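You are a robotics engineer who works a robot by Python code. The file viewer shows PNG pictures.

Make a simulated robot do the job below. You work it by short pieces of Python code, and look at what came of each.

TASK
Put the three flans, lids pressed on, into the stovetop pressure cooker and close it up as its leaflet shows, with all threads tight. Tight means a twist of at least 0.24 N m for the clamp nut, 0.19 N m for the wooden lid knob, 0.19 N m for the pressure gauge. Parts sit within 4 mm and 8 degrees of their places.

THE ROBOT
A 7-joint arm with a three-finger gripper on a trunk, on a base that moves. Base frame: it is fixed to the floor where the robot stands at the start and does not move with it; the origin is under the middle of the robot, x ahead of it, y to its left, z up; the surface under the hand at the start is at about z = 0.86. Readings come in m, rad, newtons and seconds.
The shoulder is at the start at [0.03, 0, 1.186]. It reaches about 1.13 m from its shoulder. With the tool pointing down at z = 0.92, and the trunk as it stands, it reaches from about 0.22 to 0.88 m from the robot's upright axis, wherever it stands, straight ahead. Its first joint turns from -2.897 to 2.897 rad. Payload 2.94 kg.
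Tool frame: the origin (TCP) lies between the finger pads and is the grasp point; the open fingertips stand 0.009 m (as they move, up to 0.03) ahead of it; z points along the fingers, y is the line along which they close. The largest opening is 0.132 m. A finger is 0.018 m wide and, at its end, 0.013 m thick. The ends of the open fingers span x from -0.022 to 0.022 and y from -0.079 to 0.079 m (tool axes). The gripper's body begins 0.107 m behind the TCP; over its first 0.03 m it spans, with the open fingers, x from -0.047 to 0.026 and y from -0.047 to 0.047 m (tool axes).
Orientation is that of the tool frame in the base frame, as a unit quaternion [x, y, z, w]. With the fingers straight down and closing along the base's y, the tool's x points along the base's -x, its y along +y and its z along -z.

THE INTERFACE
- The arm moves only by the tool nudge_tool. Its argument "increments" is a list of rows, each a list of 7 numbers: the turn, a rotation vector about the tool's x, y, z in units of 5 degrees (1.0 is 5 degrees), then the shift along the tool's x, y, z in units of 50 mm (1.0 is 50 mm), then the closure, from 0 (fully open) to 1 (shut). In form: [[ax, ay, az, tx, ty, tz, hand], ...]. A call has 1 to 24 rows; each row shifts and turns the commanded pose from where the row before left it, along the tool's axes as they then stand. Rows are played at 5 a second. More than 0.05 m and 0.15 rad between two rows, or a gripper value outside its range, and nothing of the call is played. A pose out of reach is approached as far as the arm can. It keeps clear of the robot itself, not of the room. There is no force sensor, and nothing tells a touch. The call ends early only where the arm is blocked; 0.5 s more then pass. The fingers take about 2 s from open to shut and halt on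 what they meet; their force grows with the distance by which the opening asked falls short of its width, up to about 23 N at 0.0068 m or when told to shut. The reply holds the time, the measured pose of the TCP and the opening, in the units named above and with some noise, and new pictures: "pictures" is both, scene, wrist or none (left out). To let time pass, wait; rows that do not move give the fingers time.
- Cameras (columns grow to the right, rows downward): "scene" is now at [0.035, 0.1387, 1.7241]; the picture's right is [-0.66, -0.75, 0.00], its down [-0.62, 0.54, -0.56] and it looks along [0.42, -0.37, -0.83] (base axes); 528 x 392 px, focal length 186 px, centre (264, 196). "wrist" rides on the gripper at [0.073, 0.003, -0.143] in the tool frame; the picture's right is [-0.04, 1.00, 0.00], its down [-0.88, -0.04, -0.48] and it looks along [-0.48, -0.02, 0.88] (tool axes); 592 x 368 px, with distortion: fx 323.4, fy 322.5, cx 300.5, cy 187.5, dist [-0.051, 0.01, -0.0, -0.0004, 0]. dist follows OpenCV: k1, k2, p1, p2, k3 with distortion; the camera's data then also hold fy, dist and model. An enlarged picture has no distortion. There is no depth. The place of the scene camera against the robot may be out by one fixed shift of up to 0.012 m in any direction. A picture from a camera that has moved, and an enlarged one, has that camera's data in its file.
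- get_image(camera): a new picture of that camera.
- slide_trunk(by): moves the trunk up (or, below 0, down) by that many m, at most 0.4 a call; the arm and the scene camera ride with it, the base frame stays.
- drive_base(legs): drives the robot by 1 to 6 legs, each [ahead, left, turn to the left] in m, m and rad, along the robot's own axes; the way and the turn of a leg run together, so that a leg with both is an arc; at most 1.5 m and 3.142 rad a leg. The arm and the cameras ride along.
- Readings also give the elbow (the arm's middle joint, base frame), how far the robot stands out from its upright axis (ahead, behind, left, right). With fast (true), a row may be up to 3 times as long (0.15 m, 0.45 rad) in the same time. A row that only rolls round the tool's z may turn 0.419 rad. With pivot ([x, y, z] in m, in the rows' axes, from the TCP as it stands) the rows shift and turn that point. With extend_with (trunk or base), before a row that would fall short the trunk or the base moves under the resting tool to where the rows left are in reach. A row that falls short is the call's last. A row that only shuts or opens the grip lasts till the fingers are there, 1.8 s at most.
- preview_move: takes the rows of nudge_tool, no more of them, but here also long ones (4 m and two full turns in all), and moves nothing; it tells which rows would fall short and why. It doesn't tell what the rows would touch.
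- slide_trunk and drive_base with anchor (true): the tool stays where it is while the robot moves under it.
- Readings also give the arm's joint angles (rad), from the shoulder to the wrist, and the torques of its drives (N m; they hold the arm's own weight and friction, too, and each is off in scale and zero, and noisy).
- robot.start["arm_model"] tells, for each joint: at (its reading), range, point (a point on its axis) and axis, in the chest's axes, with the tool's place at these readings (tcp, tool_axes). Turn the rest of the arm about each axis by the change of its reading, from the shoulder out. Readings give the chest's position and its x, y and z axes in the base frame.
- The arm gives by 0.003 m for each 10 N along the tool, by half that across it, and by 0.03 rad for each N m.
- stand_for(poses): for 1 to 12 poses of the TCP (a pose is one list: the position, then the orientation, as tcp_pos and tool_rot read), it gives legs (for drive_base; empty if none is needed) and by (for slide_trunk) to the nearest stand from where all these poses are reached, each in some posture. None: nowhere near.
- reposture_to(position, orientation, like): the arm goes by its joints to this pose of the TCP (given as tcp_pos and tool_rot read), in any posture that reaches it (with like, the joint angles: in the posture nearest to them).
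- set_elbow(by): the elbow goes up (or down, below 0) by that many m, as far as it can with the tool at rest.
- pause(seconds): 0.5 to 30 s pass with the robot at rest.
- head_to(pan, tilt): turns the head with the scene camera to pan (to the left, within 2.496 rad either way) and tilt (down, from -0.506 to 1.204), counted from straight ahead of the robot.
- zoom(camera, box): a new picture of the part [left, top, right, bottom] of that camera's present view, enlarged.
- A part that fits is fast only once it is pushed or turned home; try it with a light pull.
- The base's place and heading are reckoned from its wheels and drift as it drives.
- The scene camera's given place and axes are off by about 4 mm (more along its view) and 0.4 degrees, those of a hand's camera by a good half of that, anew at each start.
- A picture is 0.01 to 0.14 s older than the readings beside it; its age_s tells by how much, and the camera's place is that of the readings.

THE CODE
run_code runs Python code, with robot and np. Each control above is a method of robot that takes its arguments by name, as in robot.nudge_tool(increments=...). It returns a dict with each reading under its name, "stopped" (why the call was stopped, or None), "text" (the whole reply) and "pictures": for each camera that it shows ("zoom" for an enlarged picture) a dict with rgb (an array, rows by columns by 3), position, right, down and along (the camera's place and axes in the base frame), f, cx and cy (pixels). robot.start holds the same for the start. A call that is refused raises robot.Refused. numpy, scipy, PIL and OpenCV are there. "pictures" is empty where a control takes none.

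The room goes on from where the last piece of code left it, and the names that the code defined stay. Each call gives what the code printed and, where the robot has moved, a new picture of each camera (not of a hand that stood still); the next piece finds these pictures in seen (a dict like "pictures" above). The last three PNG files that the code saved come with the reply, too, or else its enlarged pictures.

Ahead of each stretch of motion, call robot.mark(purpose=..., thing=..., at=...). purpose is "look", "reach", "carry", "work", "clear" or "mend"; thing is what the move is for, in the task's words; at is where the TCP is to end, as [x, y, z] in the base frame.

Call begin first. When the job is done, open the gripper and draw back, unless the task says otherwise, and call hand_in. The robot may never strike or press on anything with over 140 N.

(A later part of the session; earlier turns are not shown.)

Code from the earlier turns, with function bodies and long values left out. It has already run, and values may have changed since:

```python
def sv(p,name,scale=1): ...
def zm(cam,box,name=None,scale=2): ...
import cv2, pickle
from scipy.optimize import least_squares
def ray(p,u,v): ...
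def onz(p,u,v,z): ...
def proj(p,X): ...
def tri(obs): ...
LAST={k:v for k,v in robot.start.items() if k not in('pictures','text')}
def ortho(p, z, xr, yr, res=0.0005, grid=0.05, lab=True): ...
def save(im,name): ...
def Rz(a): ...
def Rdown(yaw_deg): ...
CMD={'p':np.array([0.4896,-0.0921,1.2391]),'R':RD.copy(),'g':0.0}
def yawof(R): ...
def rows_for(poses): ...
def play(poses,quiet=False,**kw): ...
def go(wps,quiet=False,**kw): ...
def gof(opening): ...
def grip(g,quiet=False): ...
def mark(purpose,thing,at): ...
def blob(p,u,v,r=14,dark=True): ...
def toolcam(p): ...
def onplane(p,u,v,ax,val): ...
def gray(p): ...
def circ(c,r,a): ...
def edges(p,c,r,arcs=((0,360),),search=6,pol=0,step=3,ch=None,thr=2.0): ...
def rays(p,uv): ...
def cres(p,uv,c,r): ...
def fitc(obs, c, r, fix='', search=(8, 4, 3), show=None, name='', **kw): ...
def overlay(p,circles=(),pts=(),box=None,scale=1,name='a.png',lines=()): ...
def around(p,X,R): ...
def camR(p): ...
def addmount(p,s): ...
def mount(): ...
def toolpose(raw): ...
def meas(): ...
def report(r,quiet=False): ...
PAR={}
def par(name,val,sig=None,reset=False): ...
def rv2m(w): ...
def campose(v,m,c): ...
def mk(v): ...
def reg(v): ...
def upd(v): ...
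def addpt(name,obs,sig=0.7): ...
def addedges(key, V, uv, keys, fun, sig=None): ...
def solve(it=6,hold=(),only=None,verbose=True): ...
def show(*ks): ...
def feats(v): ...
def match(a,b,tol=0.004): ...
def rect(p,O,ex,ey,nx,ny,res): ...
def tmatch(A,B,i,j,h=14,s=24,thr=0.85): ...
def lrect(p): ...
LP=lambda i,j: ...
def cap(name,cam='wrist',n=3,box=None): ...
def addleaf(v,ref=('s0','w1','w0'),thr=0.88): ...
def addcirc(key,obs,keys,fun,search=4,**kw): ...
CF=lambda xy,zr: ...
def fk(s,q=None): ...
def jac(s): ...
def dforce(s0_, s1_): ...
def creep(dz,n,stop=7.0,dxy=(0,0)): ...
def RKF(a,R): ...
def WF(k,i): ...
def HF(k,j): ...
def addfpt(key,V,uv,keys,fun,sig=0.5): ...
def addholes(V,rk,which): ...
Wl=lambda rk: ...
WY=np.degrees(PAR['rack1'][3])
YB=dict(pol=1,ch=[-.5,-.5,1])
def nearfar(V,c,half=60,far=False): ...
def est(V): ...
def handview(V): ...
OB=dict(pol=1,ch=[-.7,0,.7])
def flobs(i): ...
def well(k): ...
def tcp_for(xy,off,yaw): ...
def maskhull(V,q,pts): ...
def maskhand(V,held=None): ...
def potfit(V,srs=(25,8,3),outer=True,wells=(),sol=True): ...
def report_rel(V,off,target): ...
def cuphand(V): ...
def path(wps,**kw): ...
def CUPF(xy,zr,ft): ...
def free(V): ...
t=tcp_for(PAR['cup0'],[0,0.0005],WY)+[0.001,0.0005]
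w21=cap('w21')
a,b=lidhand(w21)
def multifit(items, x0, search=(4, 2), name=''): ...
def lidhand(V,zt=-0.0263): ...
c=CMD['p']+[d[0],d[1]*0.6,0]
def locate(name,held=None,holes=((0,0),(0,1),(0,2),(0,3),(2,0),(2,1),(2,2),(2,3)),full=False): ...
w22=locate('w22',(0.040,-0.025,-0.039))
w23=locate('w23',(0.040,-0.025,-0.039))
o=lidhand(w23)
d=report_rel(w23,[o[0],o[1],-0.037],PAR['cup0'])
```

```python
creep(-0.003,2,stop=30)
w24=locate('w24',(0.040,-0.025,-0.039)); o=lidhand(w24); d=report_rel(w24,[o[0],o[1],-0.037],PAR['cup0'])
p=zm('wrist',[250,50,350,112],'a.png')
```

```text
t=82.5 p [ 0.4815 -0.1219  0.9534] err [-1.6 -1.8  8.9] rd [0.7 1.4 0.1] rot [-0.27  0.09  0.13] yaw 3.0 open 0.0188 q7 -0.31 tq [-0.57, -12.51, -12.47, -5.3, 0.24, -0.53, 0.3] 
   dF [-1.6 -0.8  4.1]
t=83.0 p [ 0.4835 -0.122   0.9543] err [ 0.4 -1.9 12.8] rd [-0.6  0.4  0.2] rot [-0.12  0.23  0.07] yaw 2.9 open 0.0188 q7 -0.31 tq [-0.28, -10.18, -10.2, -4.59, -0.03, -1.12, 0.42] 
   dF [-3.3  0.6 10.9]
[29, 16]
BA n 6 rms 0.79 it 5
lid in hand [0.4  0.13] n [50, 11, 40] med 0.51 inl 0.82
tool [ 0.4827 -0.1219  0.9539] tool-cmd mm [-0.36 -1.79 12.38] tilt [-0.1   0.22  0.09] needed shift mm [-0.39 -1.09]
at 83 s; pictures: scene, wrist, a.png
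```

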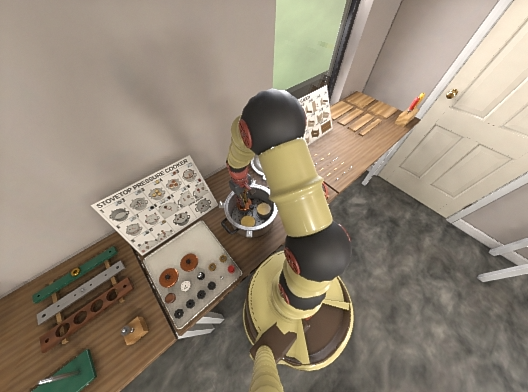

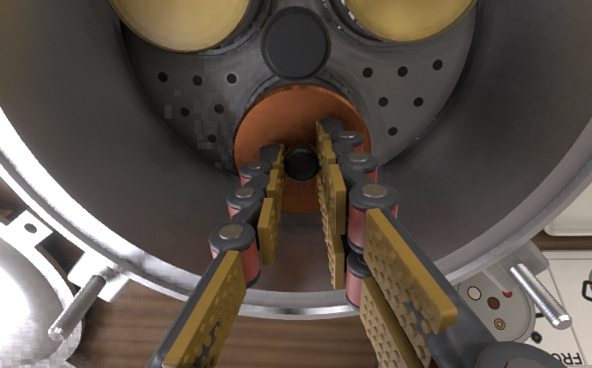

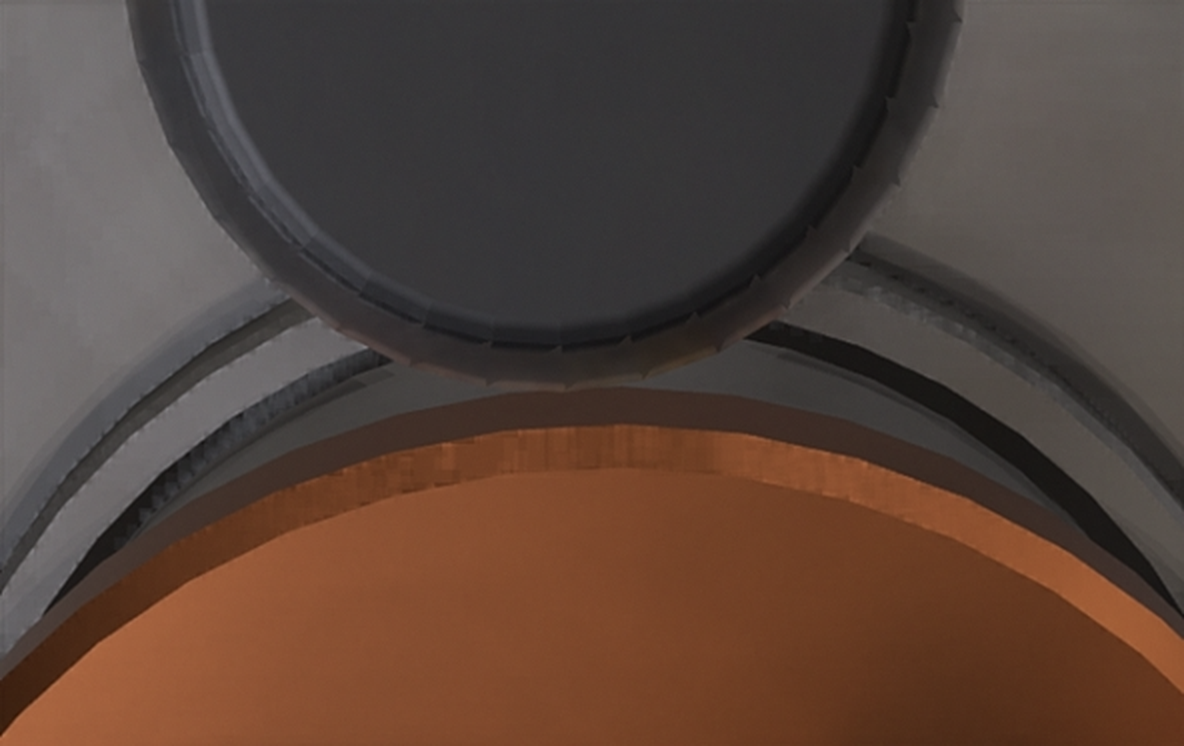

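```python
pA=p
c=CMD['p'].copy(); go([[c[0],c[1],0.9585]],v=0.008)
pB=zm('wrist',[250,50,350,112],'b.png')
```

```text
t=84.3 p [ 0.4818 -0.1217  0.9593] err [-1.3 -1.6  0.8] rd [ 0.   0.6 -1.1] rot [-0.18  0.2   0.08] yaw 2.9 open 0.0188 q7 -0.31 tq [0.15, -21.7, -20.4, -10.19, -0.06, -0.01, 0.28]
at 84 s; pictures: scene, wrist, b.png
```

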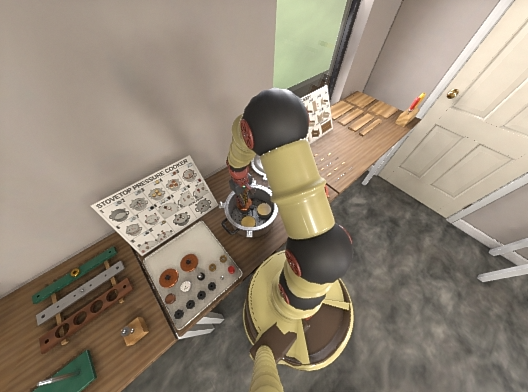

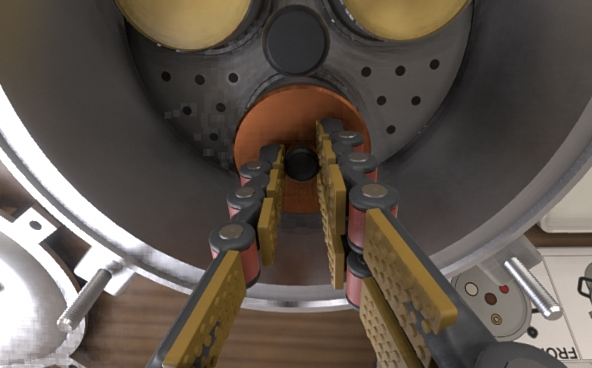

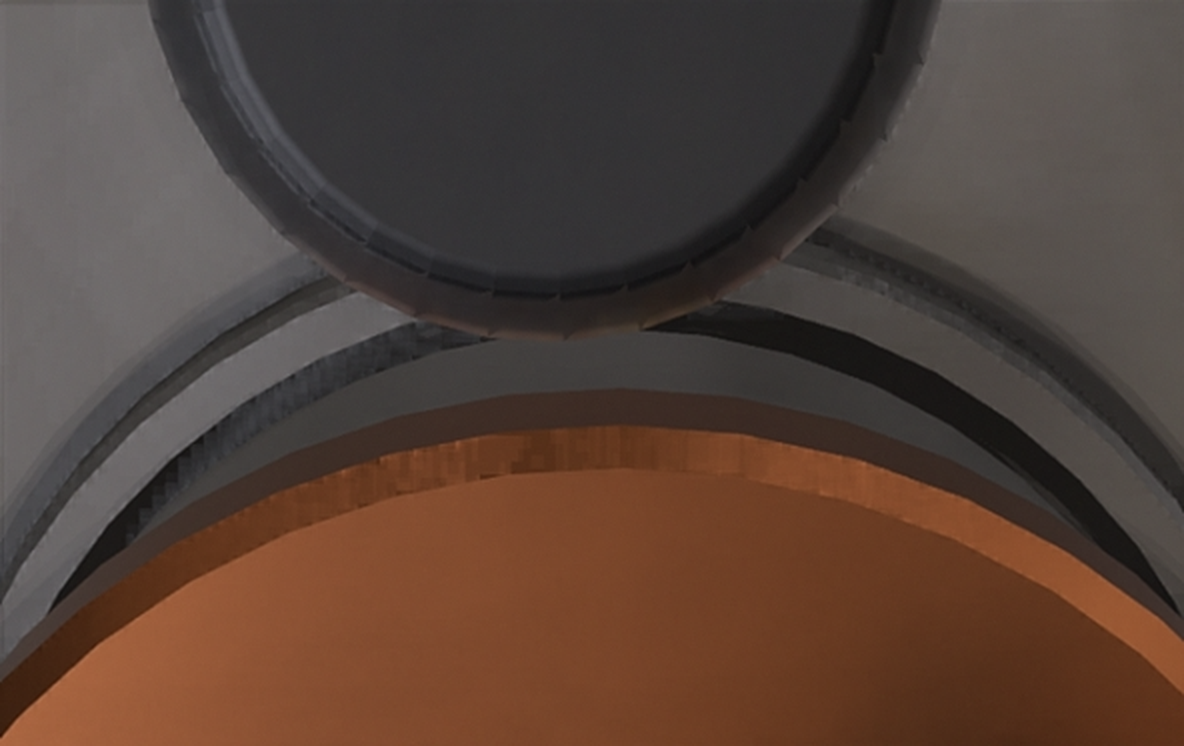

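```python
def redcyan(a,b,gain=2.2):
    A=a['rgb'].mean(2)*gain; B=b['rgb'].mean(2)*gain; return np.clip(np.stack([A,B,B],-1),0,255).astype('uint8')
save(cv2.resize(redcyan(pA,pB),None,fx=2,fy=2,interpolation=cv2.INTER_CUBIC),'a.png')
```

```text
at 84 s; pictures: a.png
```

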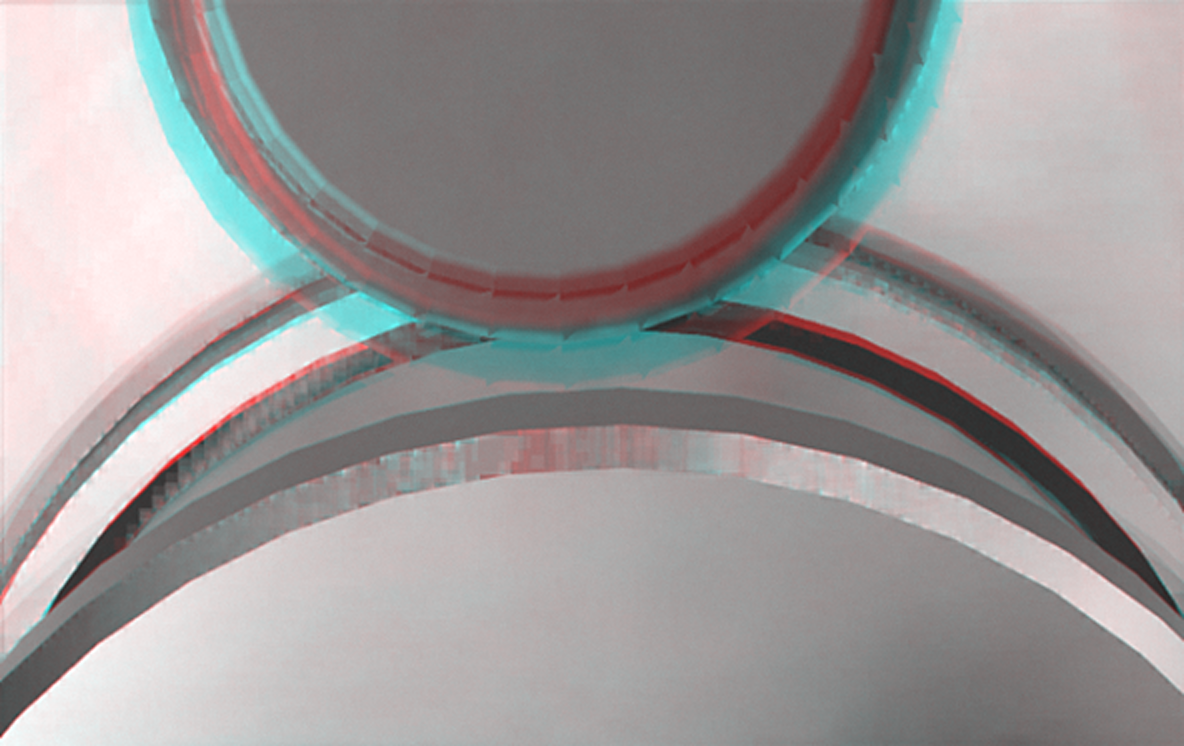

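```python
c=CMD['p'].copy(); go([[c[0],c[1],0.9528]],v=0.008)
mark('clear','first flan lid',CMD['p']+[0,0,0.12])
grip(gof(0.032))
def to_flid(i,yaw,nm,vn):
    f=PAR['flid%d'%i]; c=CMD['p'].copy()
    mark('reach',nm,[f[0],f[1],0.904])
    go([[c[0],c[1],1.08],[f[0],f[1],1.08],[f[0],f[1],0.916]],R=Rdown(yaw),v=0.042,blend=0.04,rspan=(0.25,0.85))
    V=cap(vn); maskhand(V); addleaf(vn,thr=0.9)
    for sr in (18,5,3):
        print([addcirc('flid%d'%j,[nearfar(V,PAR['flid%d'%j],80,True)],['flid%d'%j,'flidrim'],CF,sr,**OB) for j in range(i,3)],end=' '); solve(only=['v_'+vn],verbose=False)
    d=report_rel(V,[0,0],f)
    overlay(V,[CF(PAR['flid%d'%j],PAR['flidrim']) for j in range(i,3)],name='a.png'); return V,d
w25,d=to_flid(1,-20,'second flan lid','w25')
```

```text
t=84.8 p [ 0.4843 -0.1229  0.9545] err [ 1.3 -2.8  1.7] rd [-1.2  0.9 -1.2] rot [-0.13 -0.04  0.08] yaw 2.9 open 0.0188 q7 -0.31 tq [1.07, -21.68, -19.46, -9.35, -0.04, 0.22, 0.14] 
t=85.6 p [ 0.4825 -0.1226  0.9542] err [-0.6 -2.5  1.4] rd [0.4 0.  0.5] rot [-0.27  0.08  0.04] yaw 2.9 open 0.0320 q7 -0.31 tq [-1.74, -19.33, -17.93, -9.09, 0.36, -0.16, 0.29] 
t=90.1 p [0.4274 0.2393 0.9158] err [-0.5 -1.5 -0.2] rd [ 0.2  1.  -0.2] rot [-0.16  0.22 -0.11] yaw -20.1 open 0.0323 q7 0.89 tq [1.4, -20.97, -18.84, -8.71, 0.08, 0.02, 0.21] 
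[[17], [54]] [[18], [54]] [[18], [54]] tool [0.4269 0.2397 0.9153] tool-cmd mm [-1.   -1.07 -0.7 ] tilt [-0.09  0.21 -0.18] needed shift mm [1.   1.07]
at 90 s; pictures: scene, wrist, a.png
```

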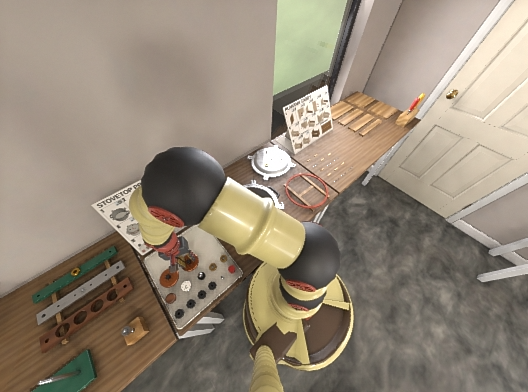

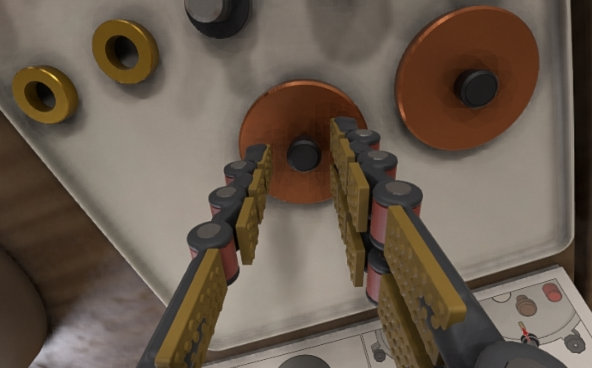

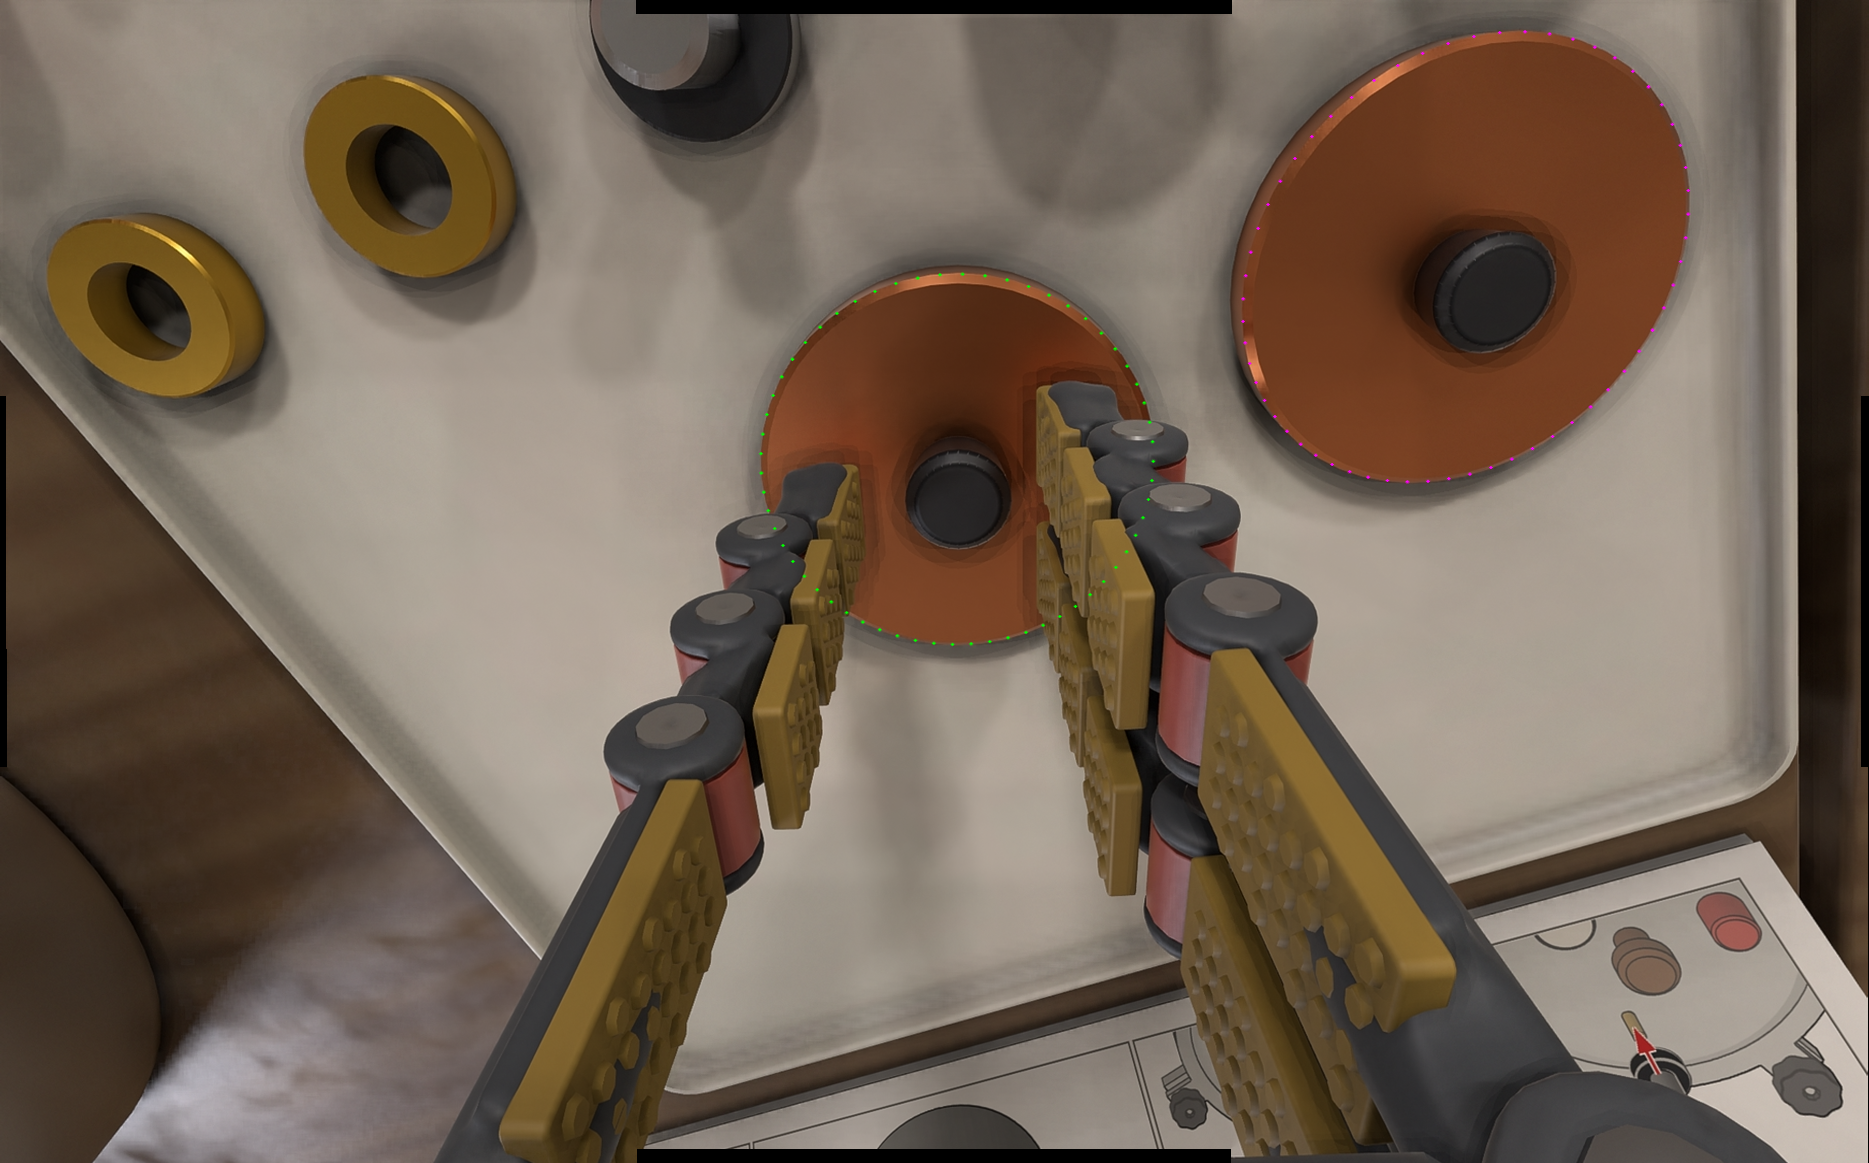

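```python
def pick_flid(V,d):
    ez=est(V)[0][2]-CMD['p'][2]; c=CMD['p']+[d[0],d[1],0]; c[2]=0.9042-ez
    play(path([c],v=0.008)+[(c,CMD['R'],1.0)])
def carry_flid(k,yaw,nm,vn,bias):
    t=PAR['cup%d'%k]+np.array(bias); c=CMD['p'].copy()
    mark('carry',nm,[t[0],t[1],0.954])
    go([[c[0],c[1],1.085],[t[0],t[1],1.085],[t[0],t[1],0.969]],v=0.04,blend=0.04)
    V=locate(vn,(0.040,-0.025,-0.039),holes=[(k,j) for k in range(3) for j in range(4)],full=True); o=lidhand(V,-0.0268); d=report_rel(V,[o[0],o[1],-0.037],PAR['cup%d'%k])
    overlay(V,[CUPF(PAR['cup%d'%k],PAR['cuptop'],PAR['flantop']) for k in range(3)]+[CF(PAR['pot'],PAR['pot_in'])],name='a.png')
    overlay(free(V),[[*o,-0.0268,0.0374],[*o,-0.0283,0.0386],[*o,-0.017,0.01]],box=[700,220,1220,720],scale=2,name='b.png')
    return V,d
pick_flid(w25,d)
w26,d=carry_flid(1,-20,'second flan lid','w26',[-0.001,0.0015])
```

```text
t=91.9 p [0.4288 0.2408 0.9032] err [-0.  -1.  -1.7] rd [0.4 0.6 1.4] rot [ 0.03  0.08 -0.09] yaw -20.1 open 0.0193 q7 0.89 tq [0.67, -22.7, -18.56, -8.23, 0.09, -0.04, 0.25] 
t=96.5 p [ 0.386  -0.071   0.9685] err [-1.  -0.1 -0.5] rd [ 1.   0.6 -0.8] rot [-0.02  0.18 -0.03] yaw -20.0 open 0.0193 q7 0.15 tq [1.04, -14.39, -16.89, -9.43, 0.05, -0.04, 0.24] 
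[60, 49]
BA n 482 rms 0.44 it 6
lid in hand [-0.59  0.06] n [41, 10, 39] med 0.58 inl 0.92
tool [ 0.3866 -0.0709  0.9686] tool-cmd mm [-0.4   0.07 -0.43] tilt [ 0.03  0.17 -0.08] needed shift mm [ 2.08 -1.86]
at 97 s; pictures: scene, wrist, a.png, b.png
```

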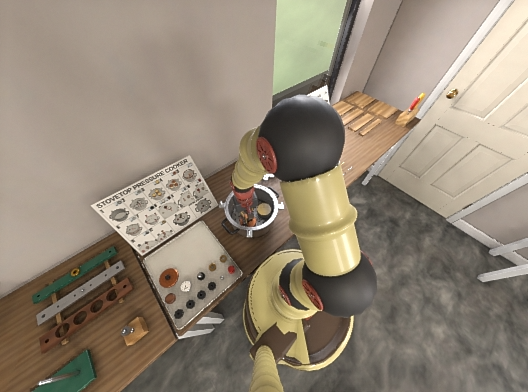

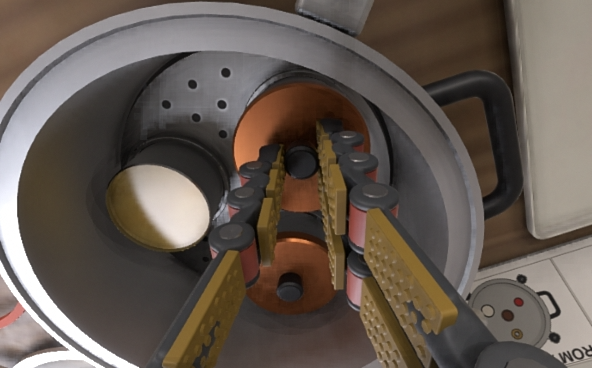

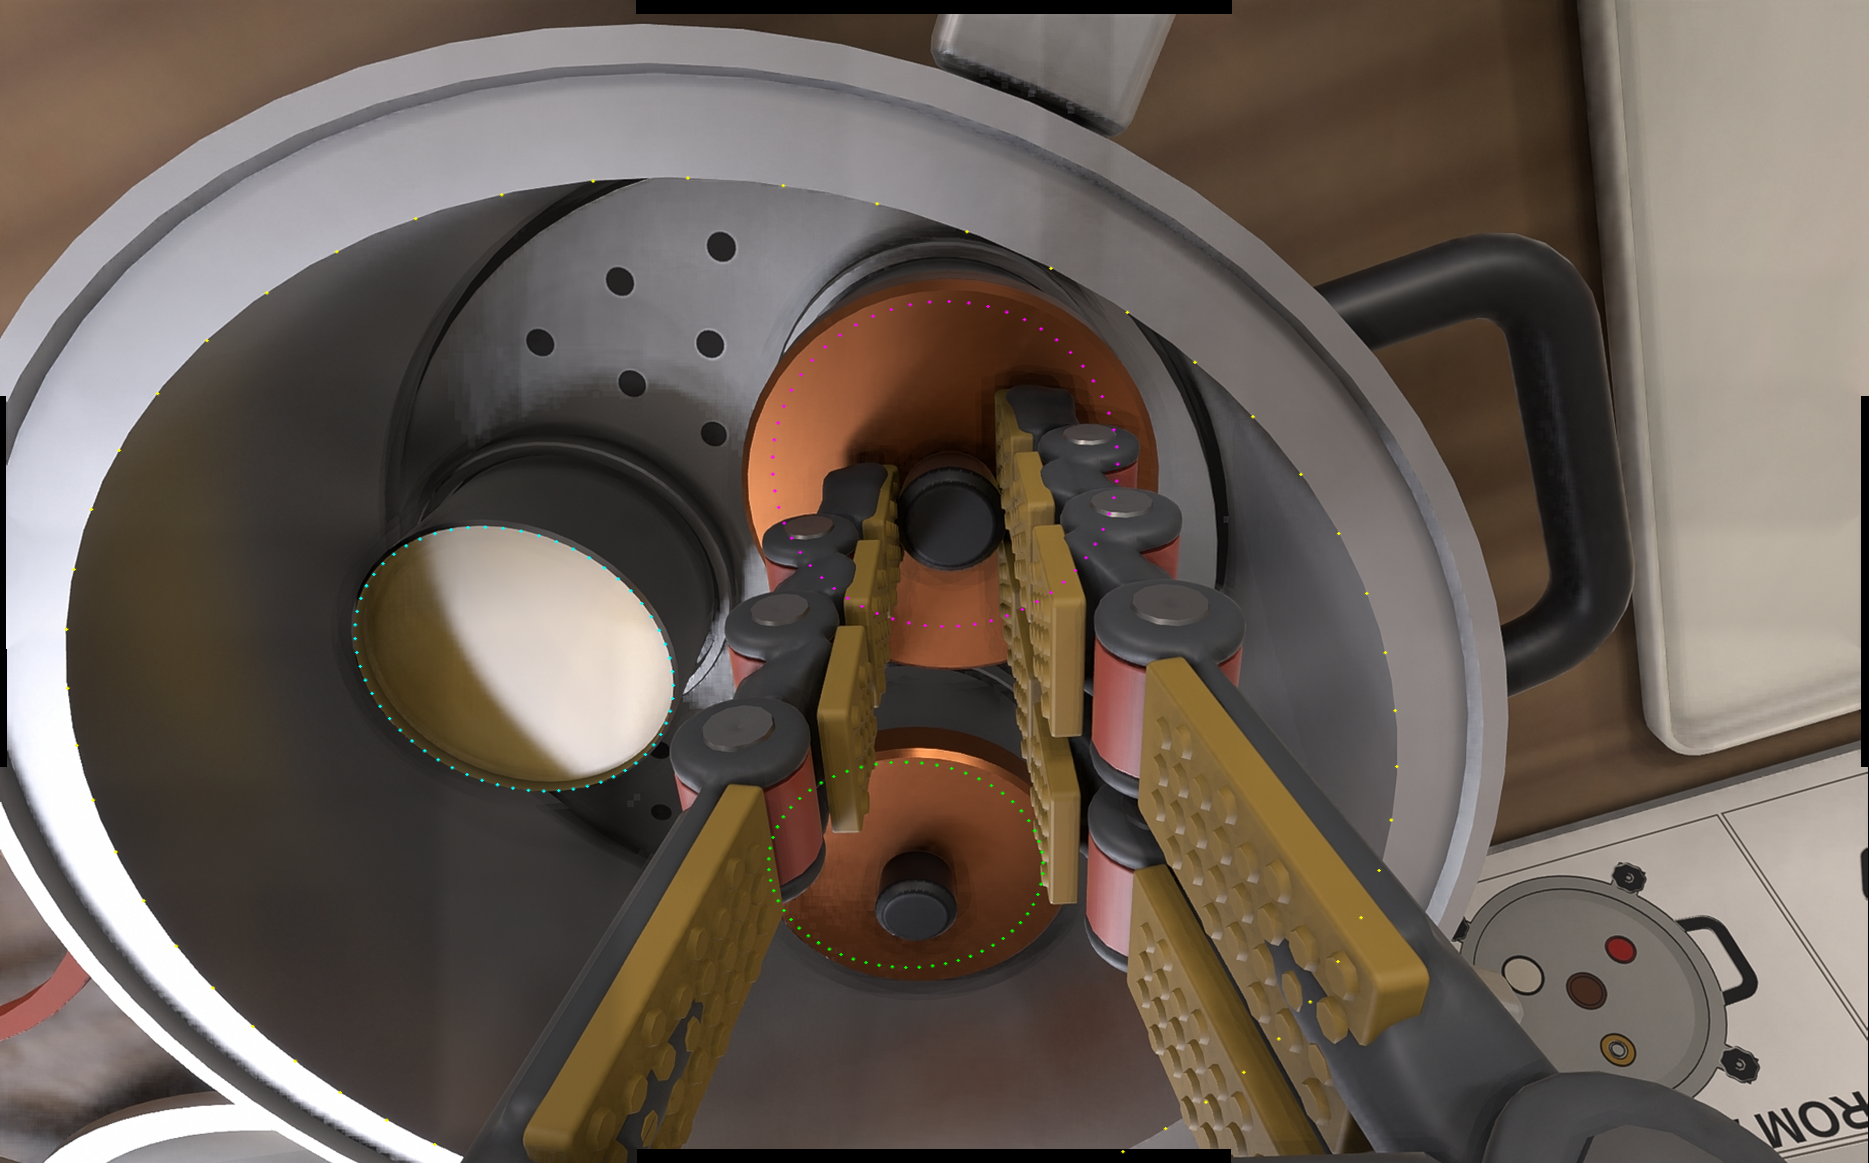

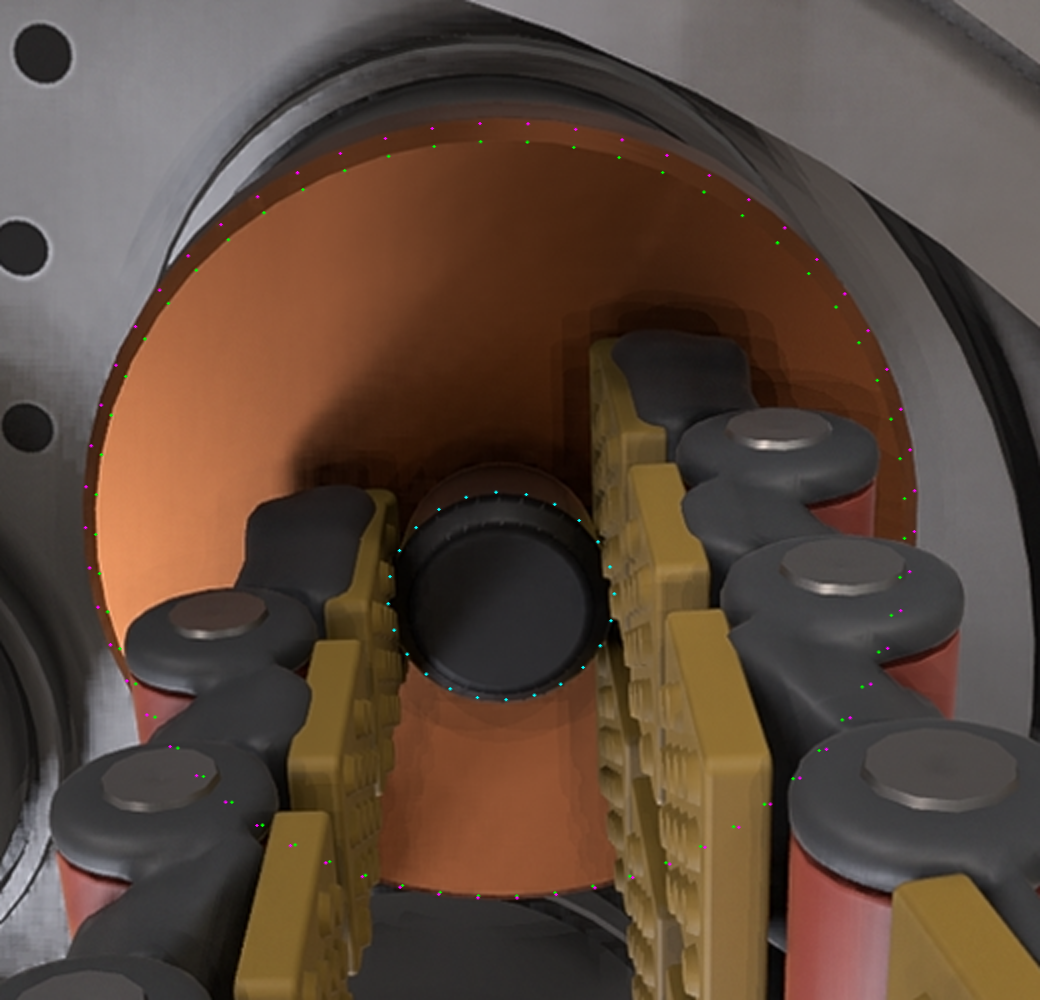

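```python
def centre_flid(k,d,vn):
    c=CMD['p']+[d[0],d[1],0]; go([[c[0],c[1],0.9648]],v=0.005)
    V=locate(vn,(0.040,-0.025,-0.039),holes=[(k_,j) for k_ in range(3) for j in range(4)]); o=lidhand(V,-0.0265); return V,report_rel(V,[o[0],o[1],-0.037],PAR['cup%d'%k])
def press_flid(k,d,nm,vn):
    mark('work','press %s on'%nm,[*PAR['cup%d'%k],0.954]); ref=dict(LAST)
    c=CMD['p']+[d[0]*.8,d[1]*.8,0]; go([[c[0],c[1],0.961],[c[0],c[1],0.9425]],v=0.004,blend=0.002); print('dF',dforce(ref,LAST))
    V=locate(vn,(0.040,-0.025,-0.039),holes=[(k_,j) for k_ in range(3) for j in range(4)]); o=lidhand(V,-0.026); report_rel(V,[o[0],o[1],-0.037],PAR['cup%d'%k])
    overlay(free(V),[[*o,-0.026,0.0374],[*o,-0.0275,0.0386],[*o,-0.0162,0.01]],box=[700,200,1220,720],scale=2,name='b.png'); return V
w27,d=centre_flid(1,d,'w27')
if np.hypot(*d)<0.0013: w28=press_flid(1,d,'second flan lid','w28')
```

```text
t=97.6 p [ 0.391  -0.0728  0.9639] err [ 2.   0.  -0.9] rd [-0.9 -0.2  0.4] rot [-0.02  0.12 -0.08] yaw -20.1 open 0.0193 q7 0.14 tq [0.6, -16.14, -17.22, -8.58, 0.1, -0.12, 0.2] 
[61, 41]
BA n 6 rms 0.48 it 5
lid in hand [-0.65  0.07] n [44, 10, 38] med 0.36 inl 0.90
tool [ 0.3896 -0.0727  0.9648] tool-cmd mm [0.49 0.07 0.02] tilt [ 0.04  0.18 -0.11] needed shift mm [-0.82 -0.04]
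t=99.4 p [ 0.3887 -0.0731  0.9536] err [ 0.3 -0.3 11.1] rd [-1.2  0.9  0.6] rot [ 0.09  0.05 -0.09] yaw -20.1 open 0.0193 q7 0.14 tq [0.9, -4.1, -7.42, -3.23, -0.15, -1.38, 0.34] 
dF [-4.0383  2.0419 32.8578]
[50, 33]
BA n 6 rms 0.56 it 5
lid in hand [-0.48  0.04] n [44, 10, 38] med 0.44 inl 0.77
tool [ 0.3885 -0.0727  0.9539] tool-cmd mm [ 0.08  0.14 11.42] tilt [ 0.1   0.05 -0.14] needed shift mm [ 0.01 -0.03]
at 99 s; pictures: scene, wrist, b.png
```

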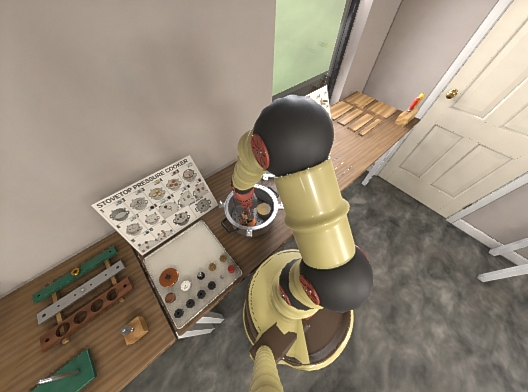

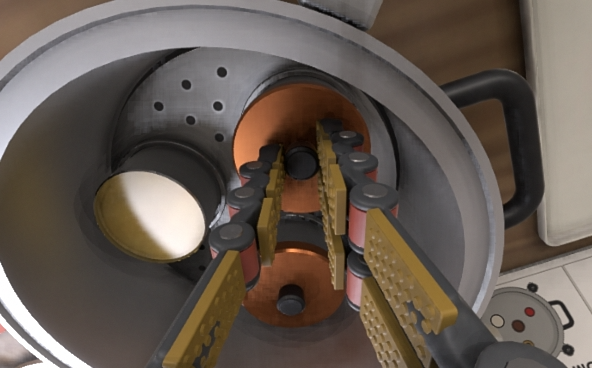

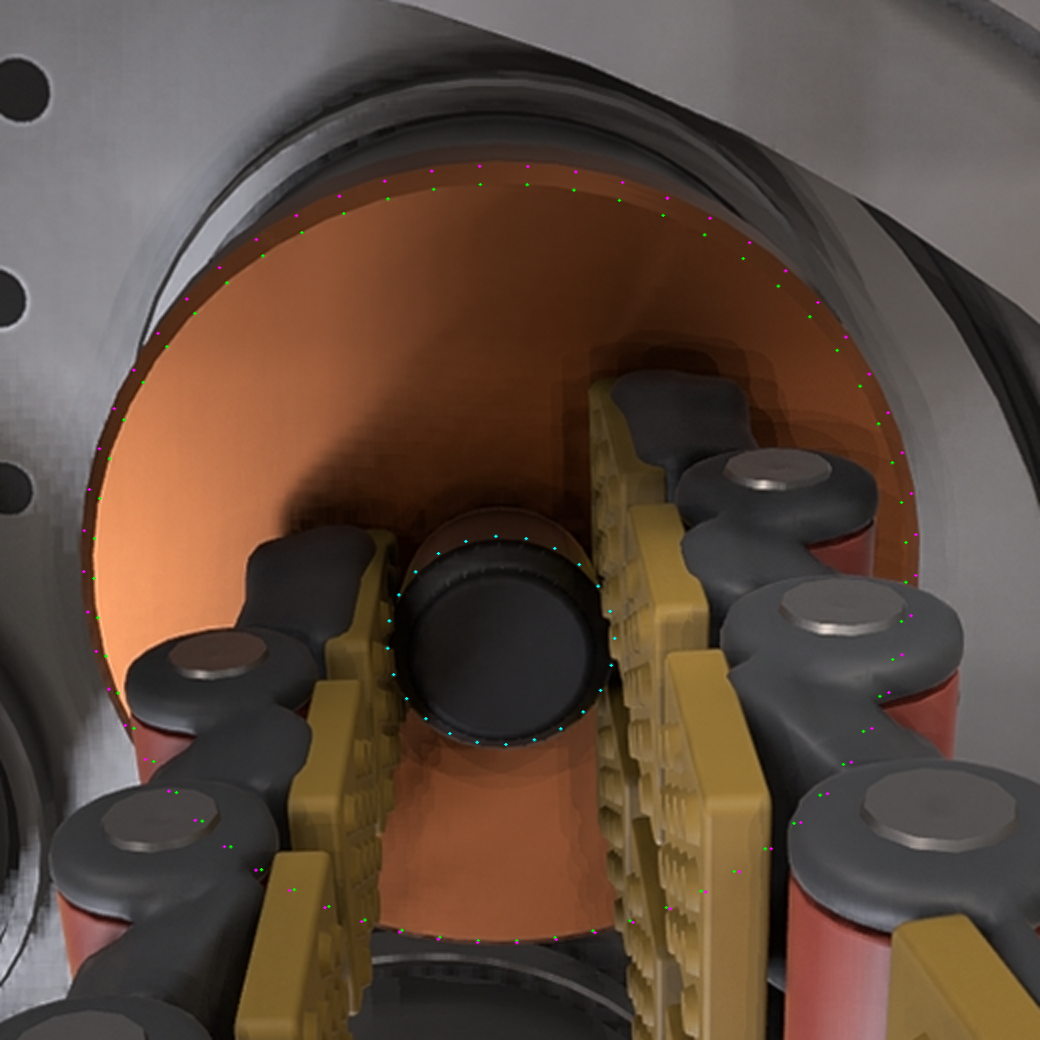

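```python
def pulltest():
    pA=zm('wrist',[250,60,350,122]); c=CMD['p'].copy(); go([[c[0],c[1],0.9585]],v=0.008)
    pB=zm('wrist',[250,60,350,122])
    im=np.vstack([np.clip(pA['rgb'][:220]*2.2,0,255),np.clip(pB['rgb'][:220]*2.2,0,255),redcyan(pA,pB)[:220]]).astype('uint8')
    save(cv2.resize(im,None,fx=2,fy=2,interpolation=cv2.INTER_CUBIC),'a.png')
pulltest()
```

```text
t=100.7 p [ 0.3865 -0.0741  0.9577] err [-2.  -1.3 -0.8] rd [ 0.   1.2 -0.9] rot [-0.05  0.14 -0.09] yaw -20.1 open 0.0193 q7 0.14 tq [-0.06, -15.38, -17.96, -9.0, -0.02, 0.19, 0.33]
at 101 s; pictures: scene, wrist, a.png
```

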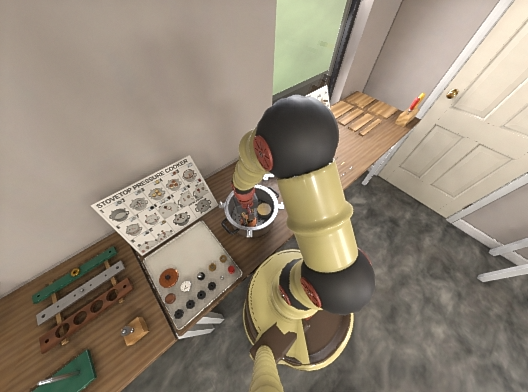

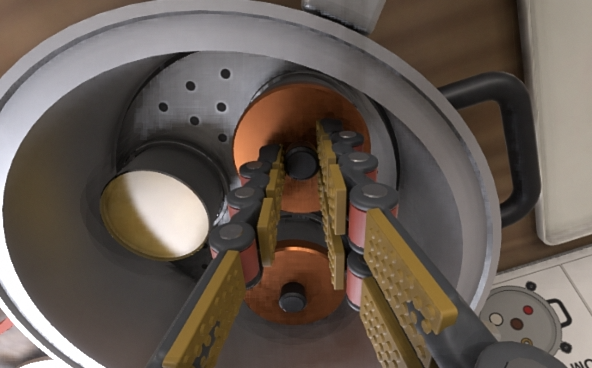

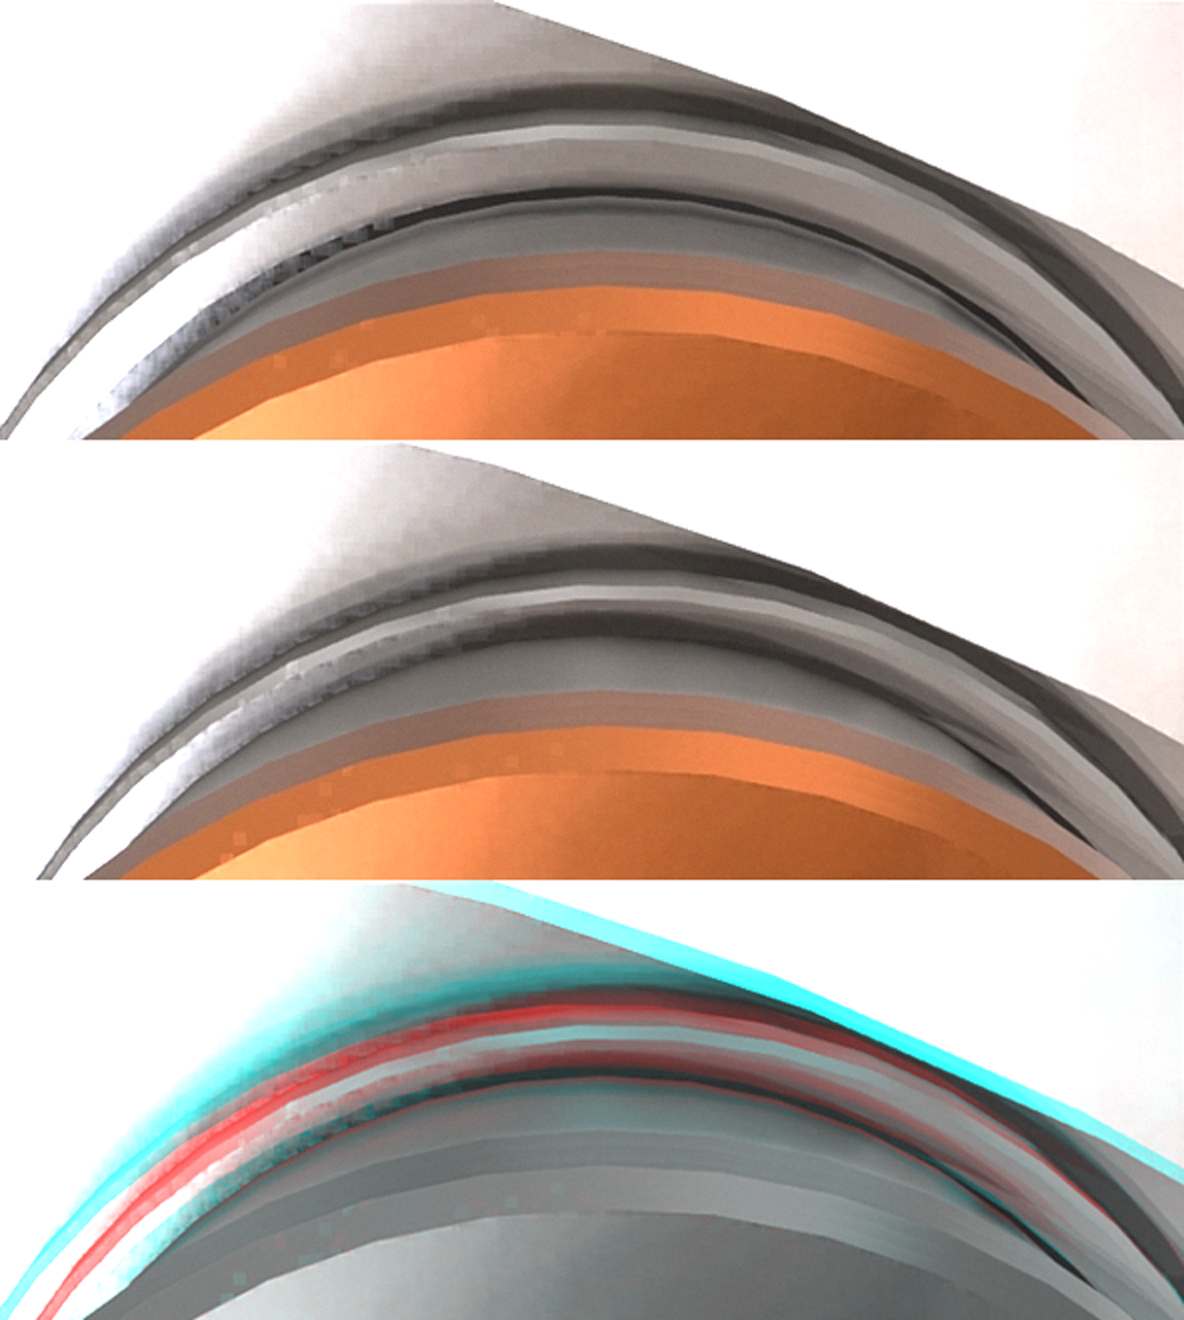

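```python
c=CMD['p'].copy(); go([[c[0]+0.001,c[1]+0.0005,0.9538]],v=0.008)
mark('clear','second flan lid',CMD['p']+[0,0,0.12])
grip(gof(0.031))
w29,d=to_flid(2,25,'third flan lid','w29')
```

```text
t=101.2 p [ 0.3888 -0.0739  0.9534] err [-0.6 -1.5 -0.4] rd [-1.8  0.1  0.7] rot [-0.02  0.25 -0.1 ] yaw -20.1 open 0.0193 q7 0.14 tq [-1.08, -16.11, -17.26, -8.03, -0.04, 0.0, 0.27] 
t=101.9 p [ 0.3893 -0.0728  0.954 ] err [-0.1 -0.5  0.2] rd [-0.5  0.6 -0. ] rot [ 0.05  0.15 -0.05] yaw -20.1 open 0.0307 q7 0.14 tq [0.1, -14.46, -16.87, -8.25, -0.03, -0.03, 0.28] 
t=106.7 p [0.4308 0.3379 0.9154] err [ 2.6 -0.7 -0.6] rd [-2.2  1.8  0.9] rot [-0.07  0.38 -0.02] yaw 25.0 open 0.0318 q7 0.26 tq [0.41, -25.59, -20.11, -9.13, 0.0, 0.08, 0.23] 
[[17]] [[17]] [[17]] tool [0.4309 0.3383 0.9154] tool-cmd mm [ 2.67 -0.34 -0.62] tilt [-0.05  0.37 -0.02] needed shift mm [-2.67  0.34]
at 107 s; pictures: scene, wrist, a.png
```

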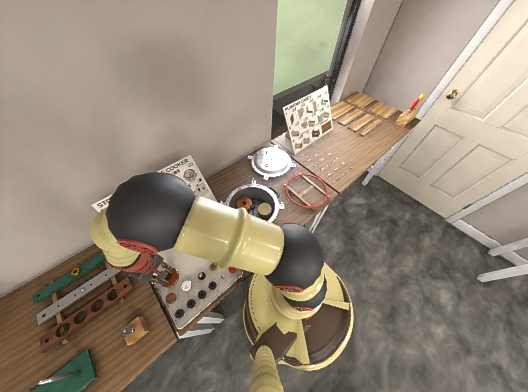

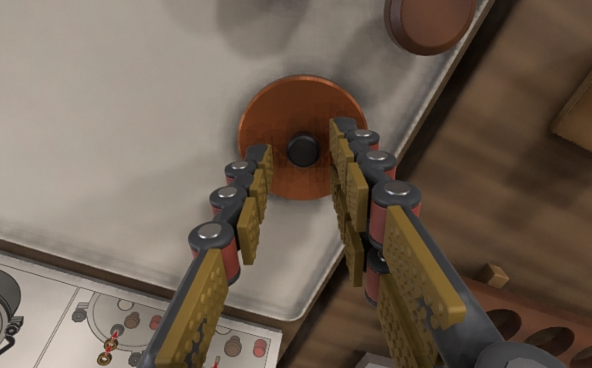

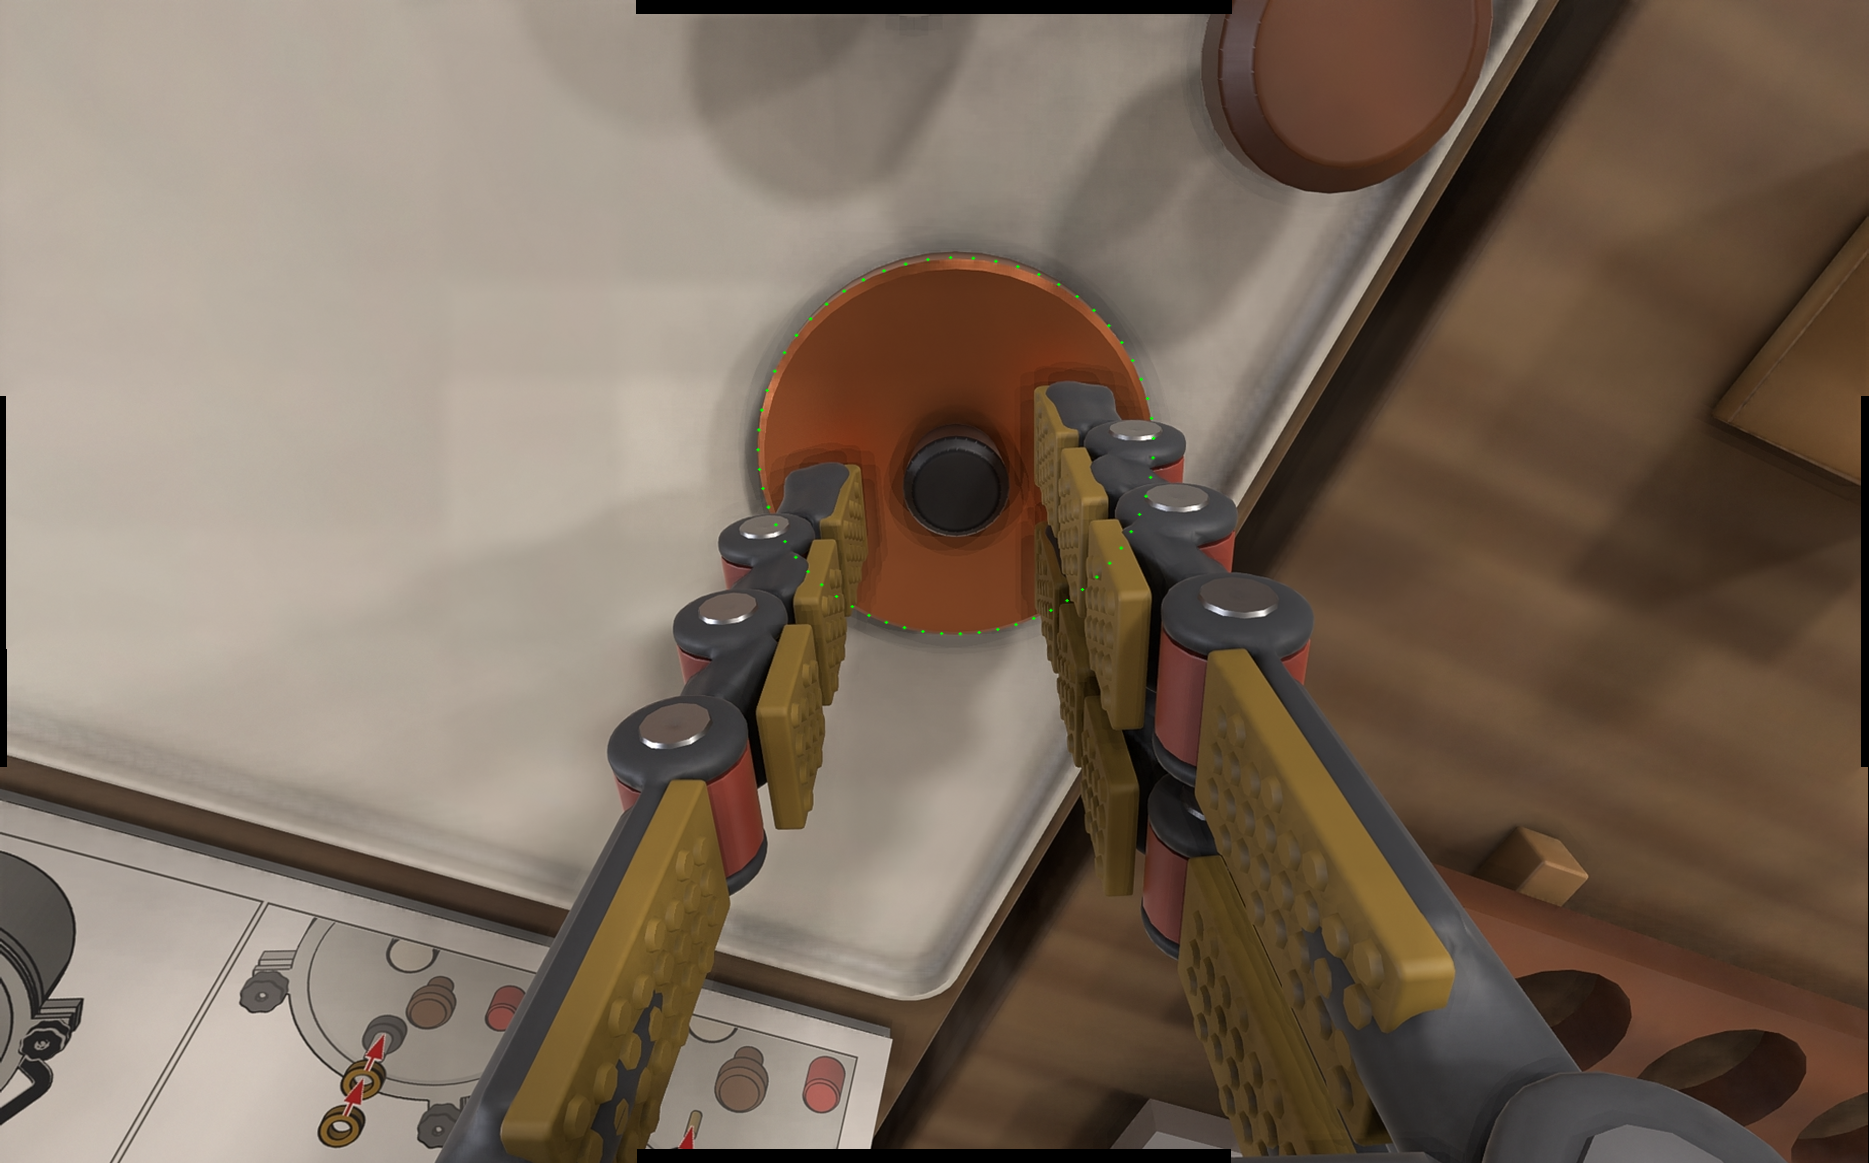

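```python
s2=cap('s2','scene',6,[150,130,340,250]); sv(s2,'c.png')
pick_flid(w29,d)
print(addcirc('cup2',[(w26,((0,360),)),(w27,((0,360),))],['cup2','cuptop','flantop'],CUPF,3,**YB)); solve(); show('cup2')
w30,d=carry_flid(2,25,'third flan lid','w30',[0,0])
```

```text
t=108.6 p [0.4249 0.3383 0.9047] err [-0.7 -0.6 -0.1] rd [-0.6  0.7  0.5] rot [ 0.24  0.11 -0.15] yaw 24.8 open 0.0192 q7 0.26 tq [1.14, -24.81, -20.24, -9.37, 0.07, -0.18, 0.13] 
[82, 82]
BA n 500 rms 0.44 it 6
cup2 [ 0.393  -0.1788] sd mm [0.36 0.35]
t=114.2 p [ 0.3941 -0.1804  0.9694] err [ 1.1 -1.6  0.4] rd [-1.   0.9 -0.6] rot [ 0.04 -0.04 -0.1 ] yaw 24.9 open 0.0192 q7 -0.90 tq [0.34, -17.13, -18.41, -8.32, 0.08, 0.01, 0.24] 
[47, 32]
BA n 506 rms 0.44 it 6
lid in hand [-0.11  0.26] n [40, 0, 0] med 0.53 inl 0.80
tool [ 0.393  -0.1799  0.969 ] tool-cmd mm [ 0.06 -1.16 -0.  ] tilt [-0.05  0.05 -0.09] needed shift mm [0.32 1.01]
at 114 s; pictures: scene, wrist, c.png, a.png, b.png
```

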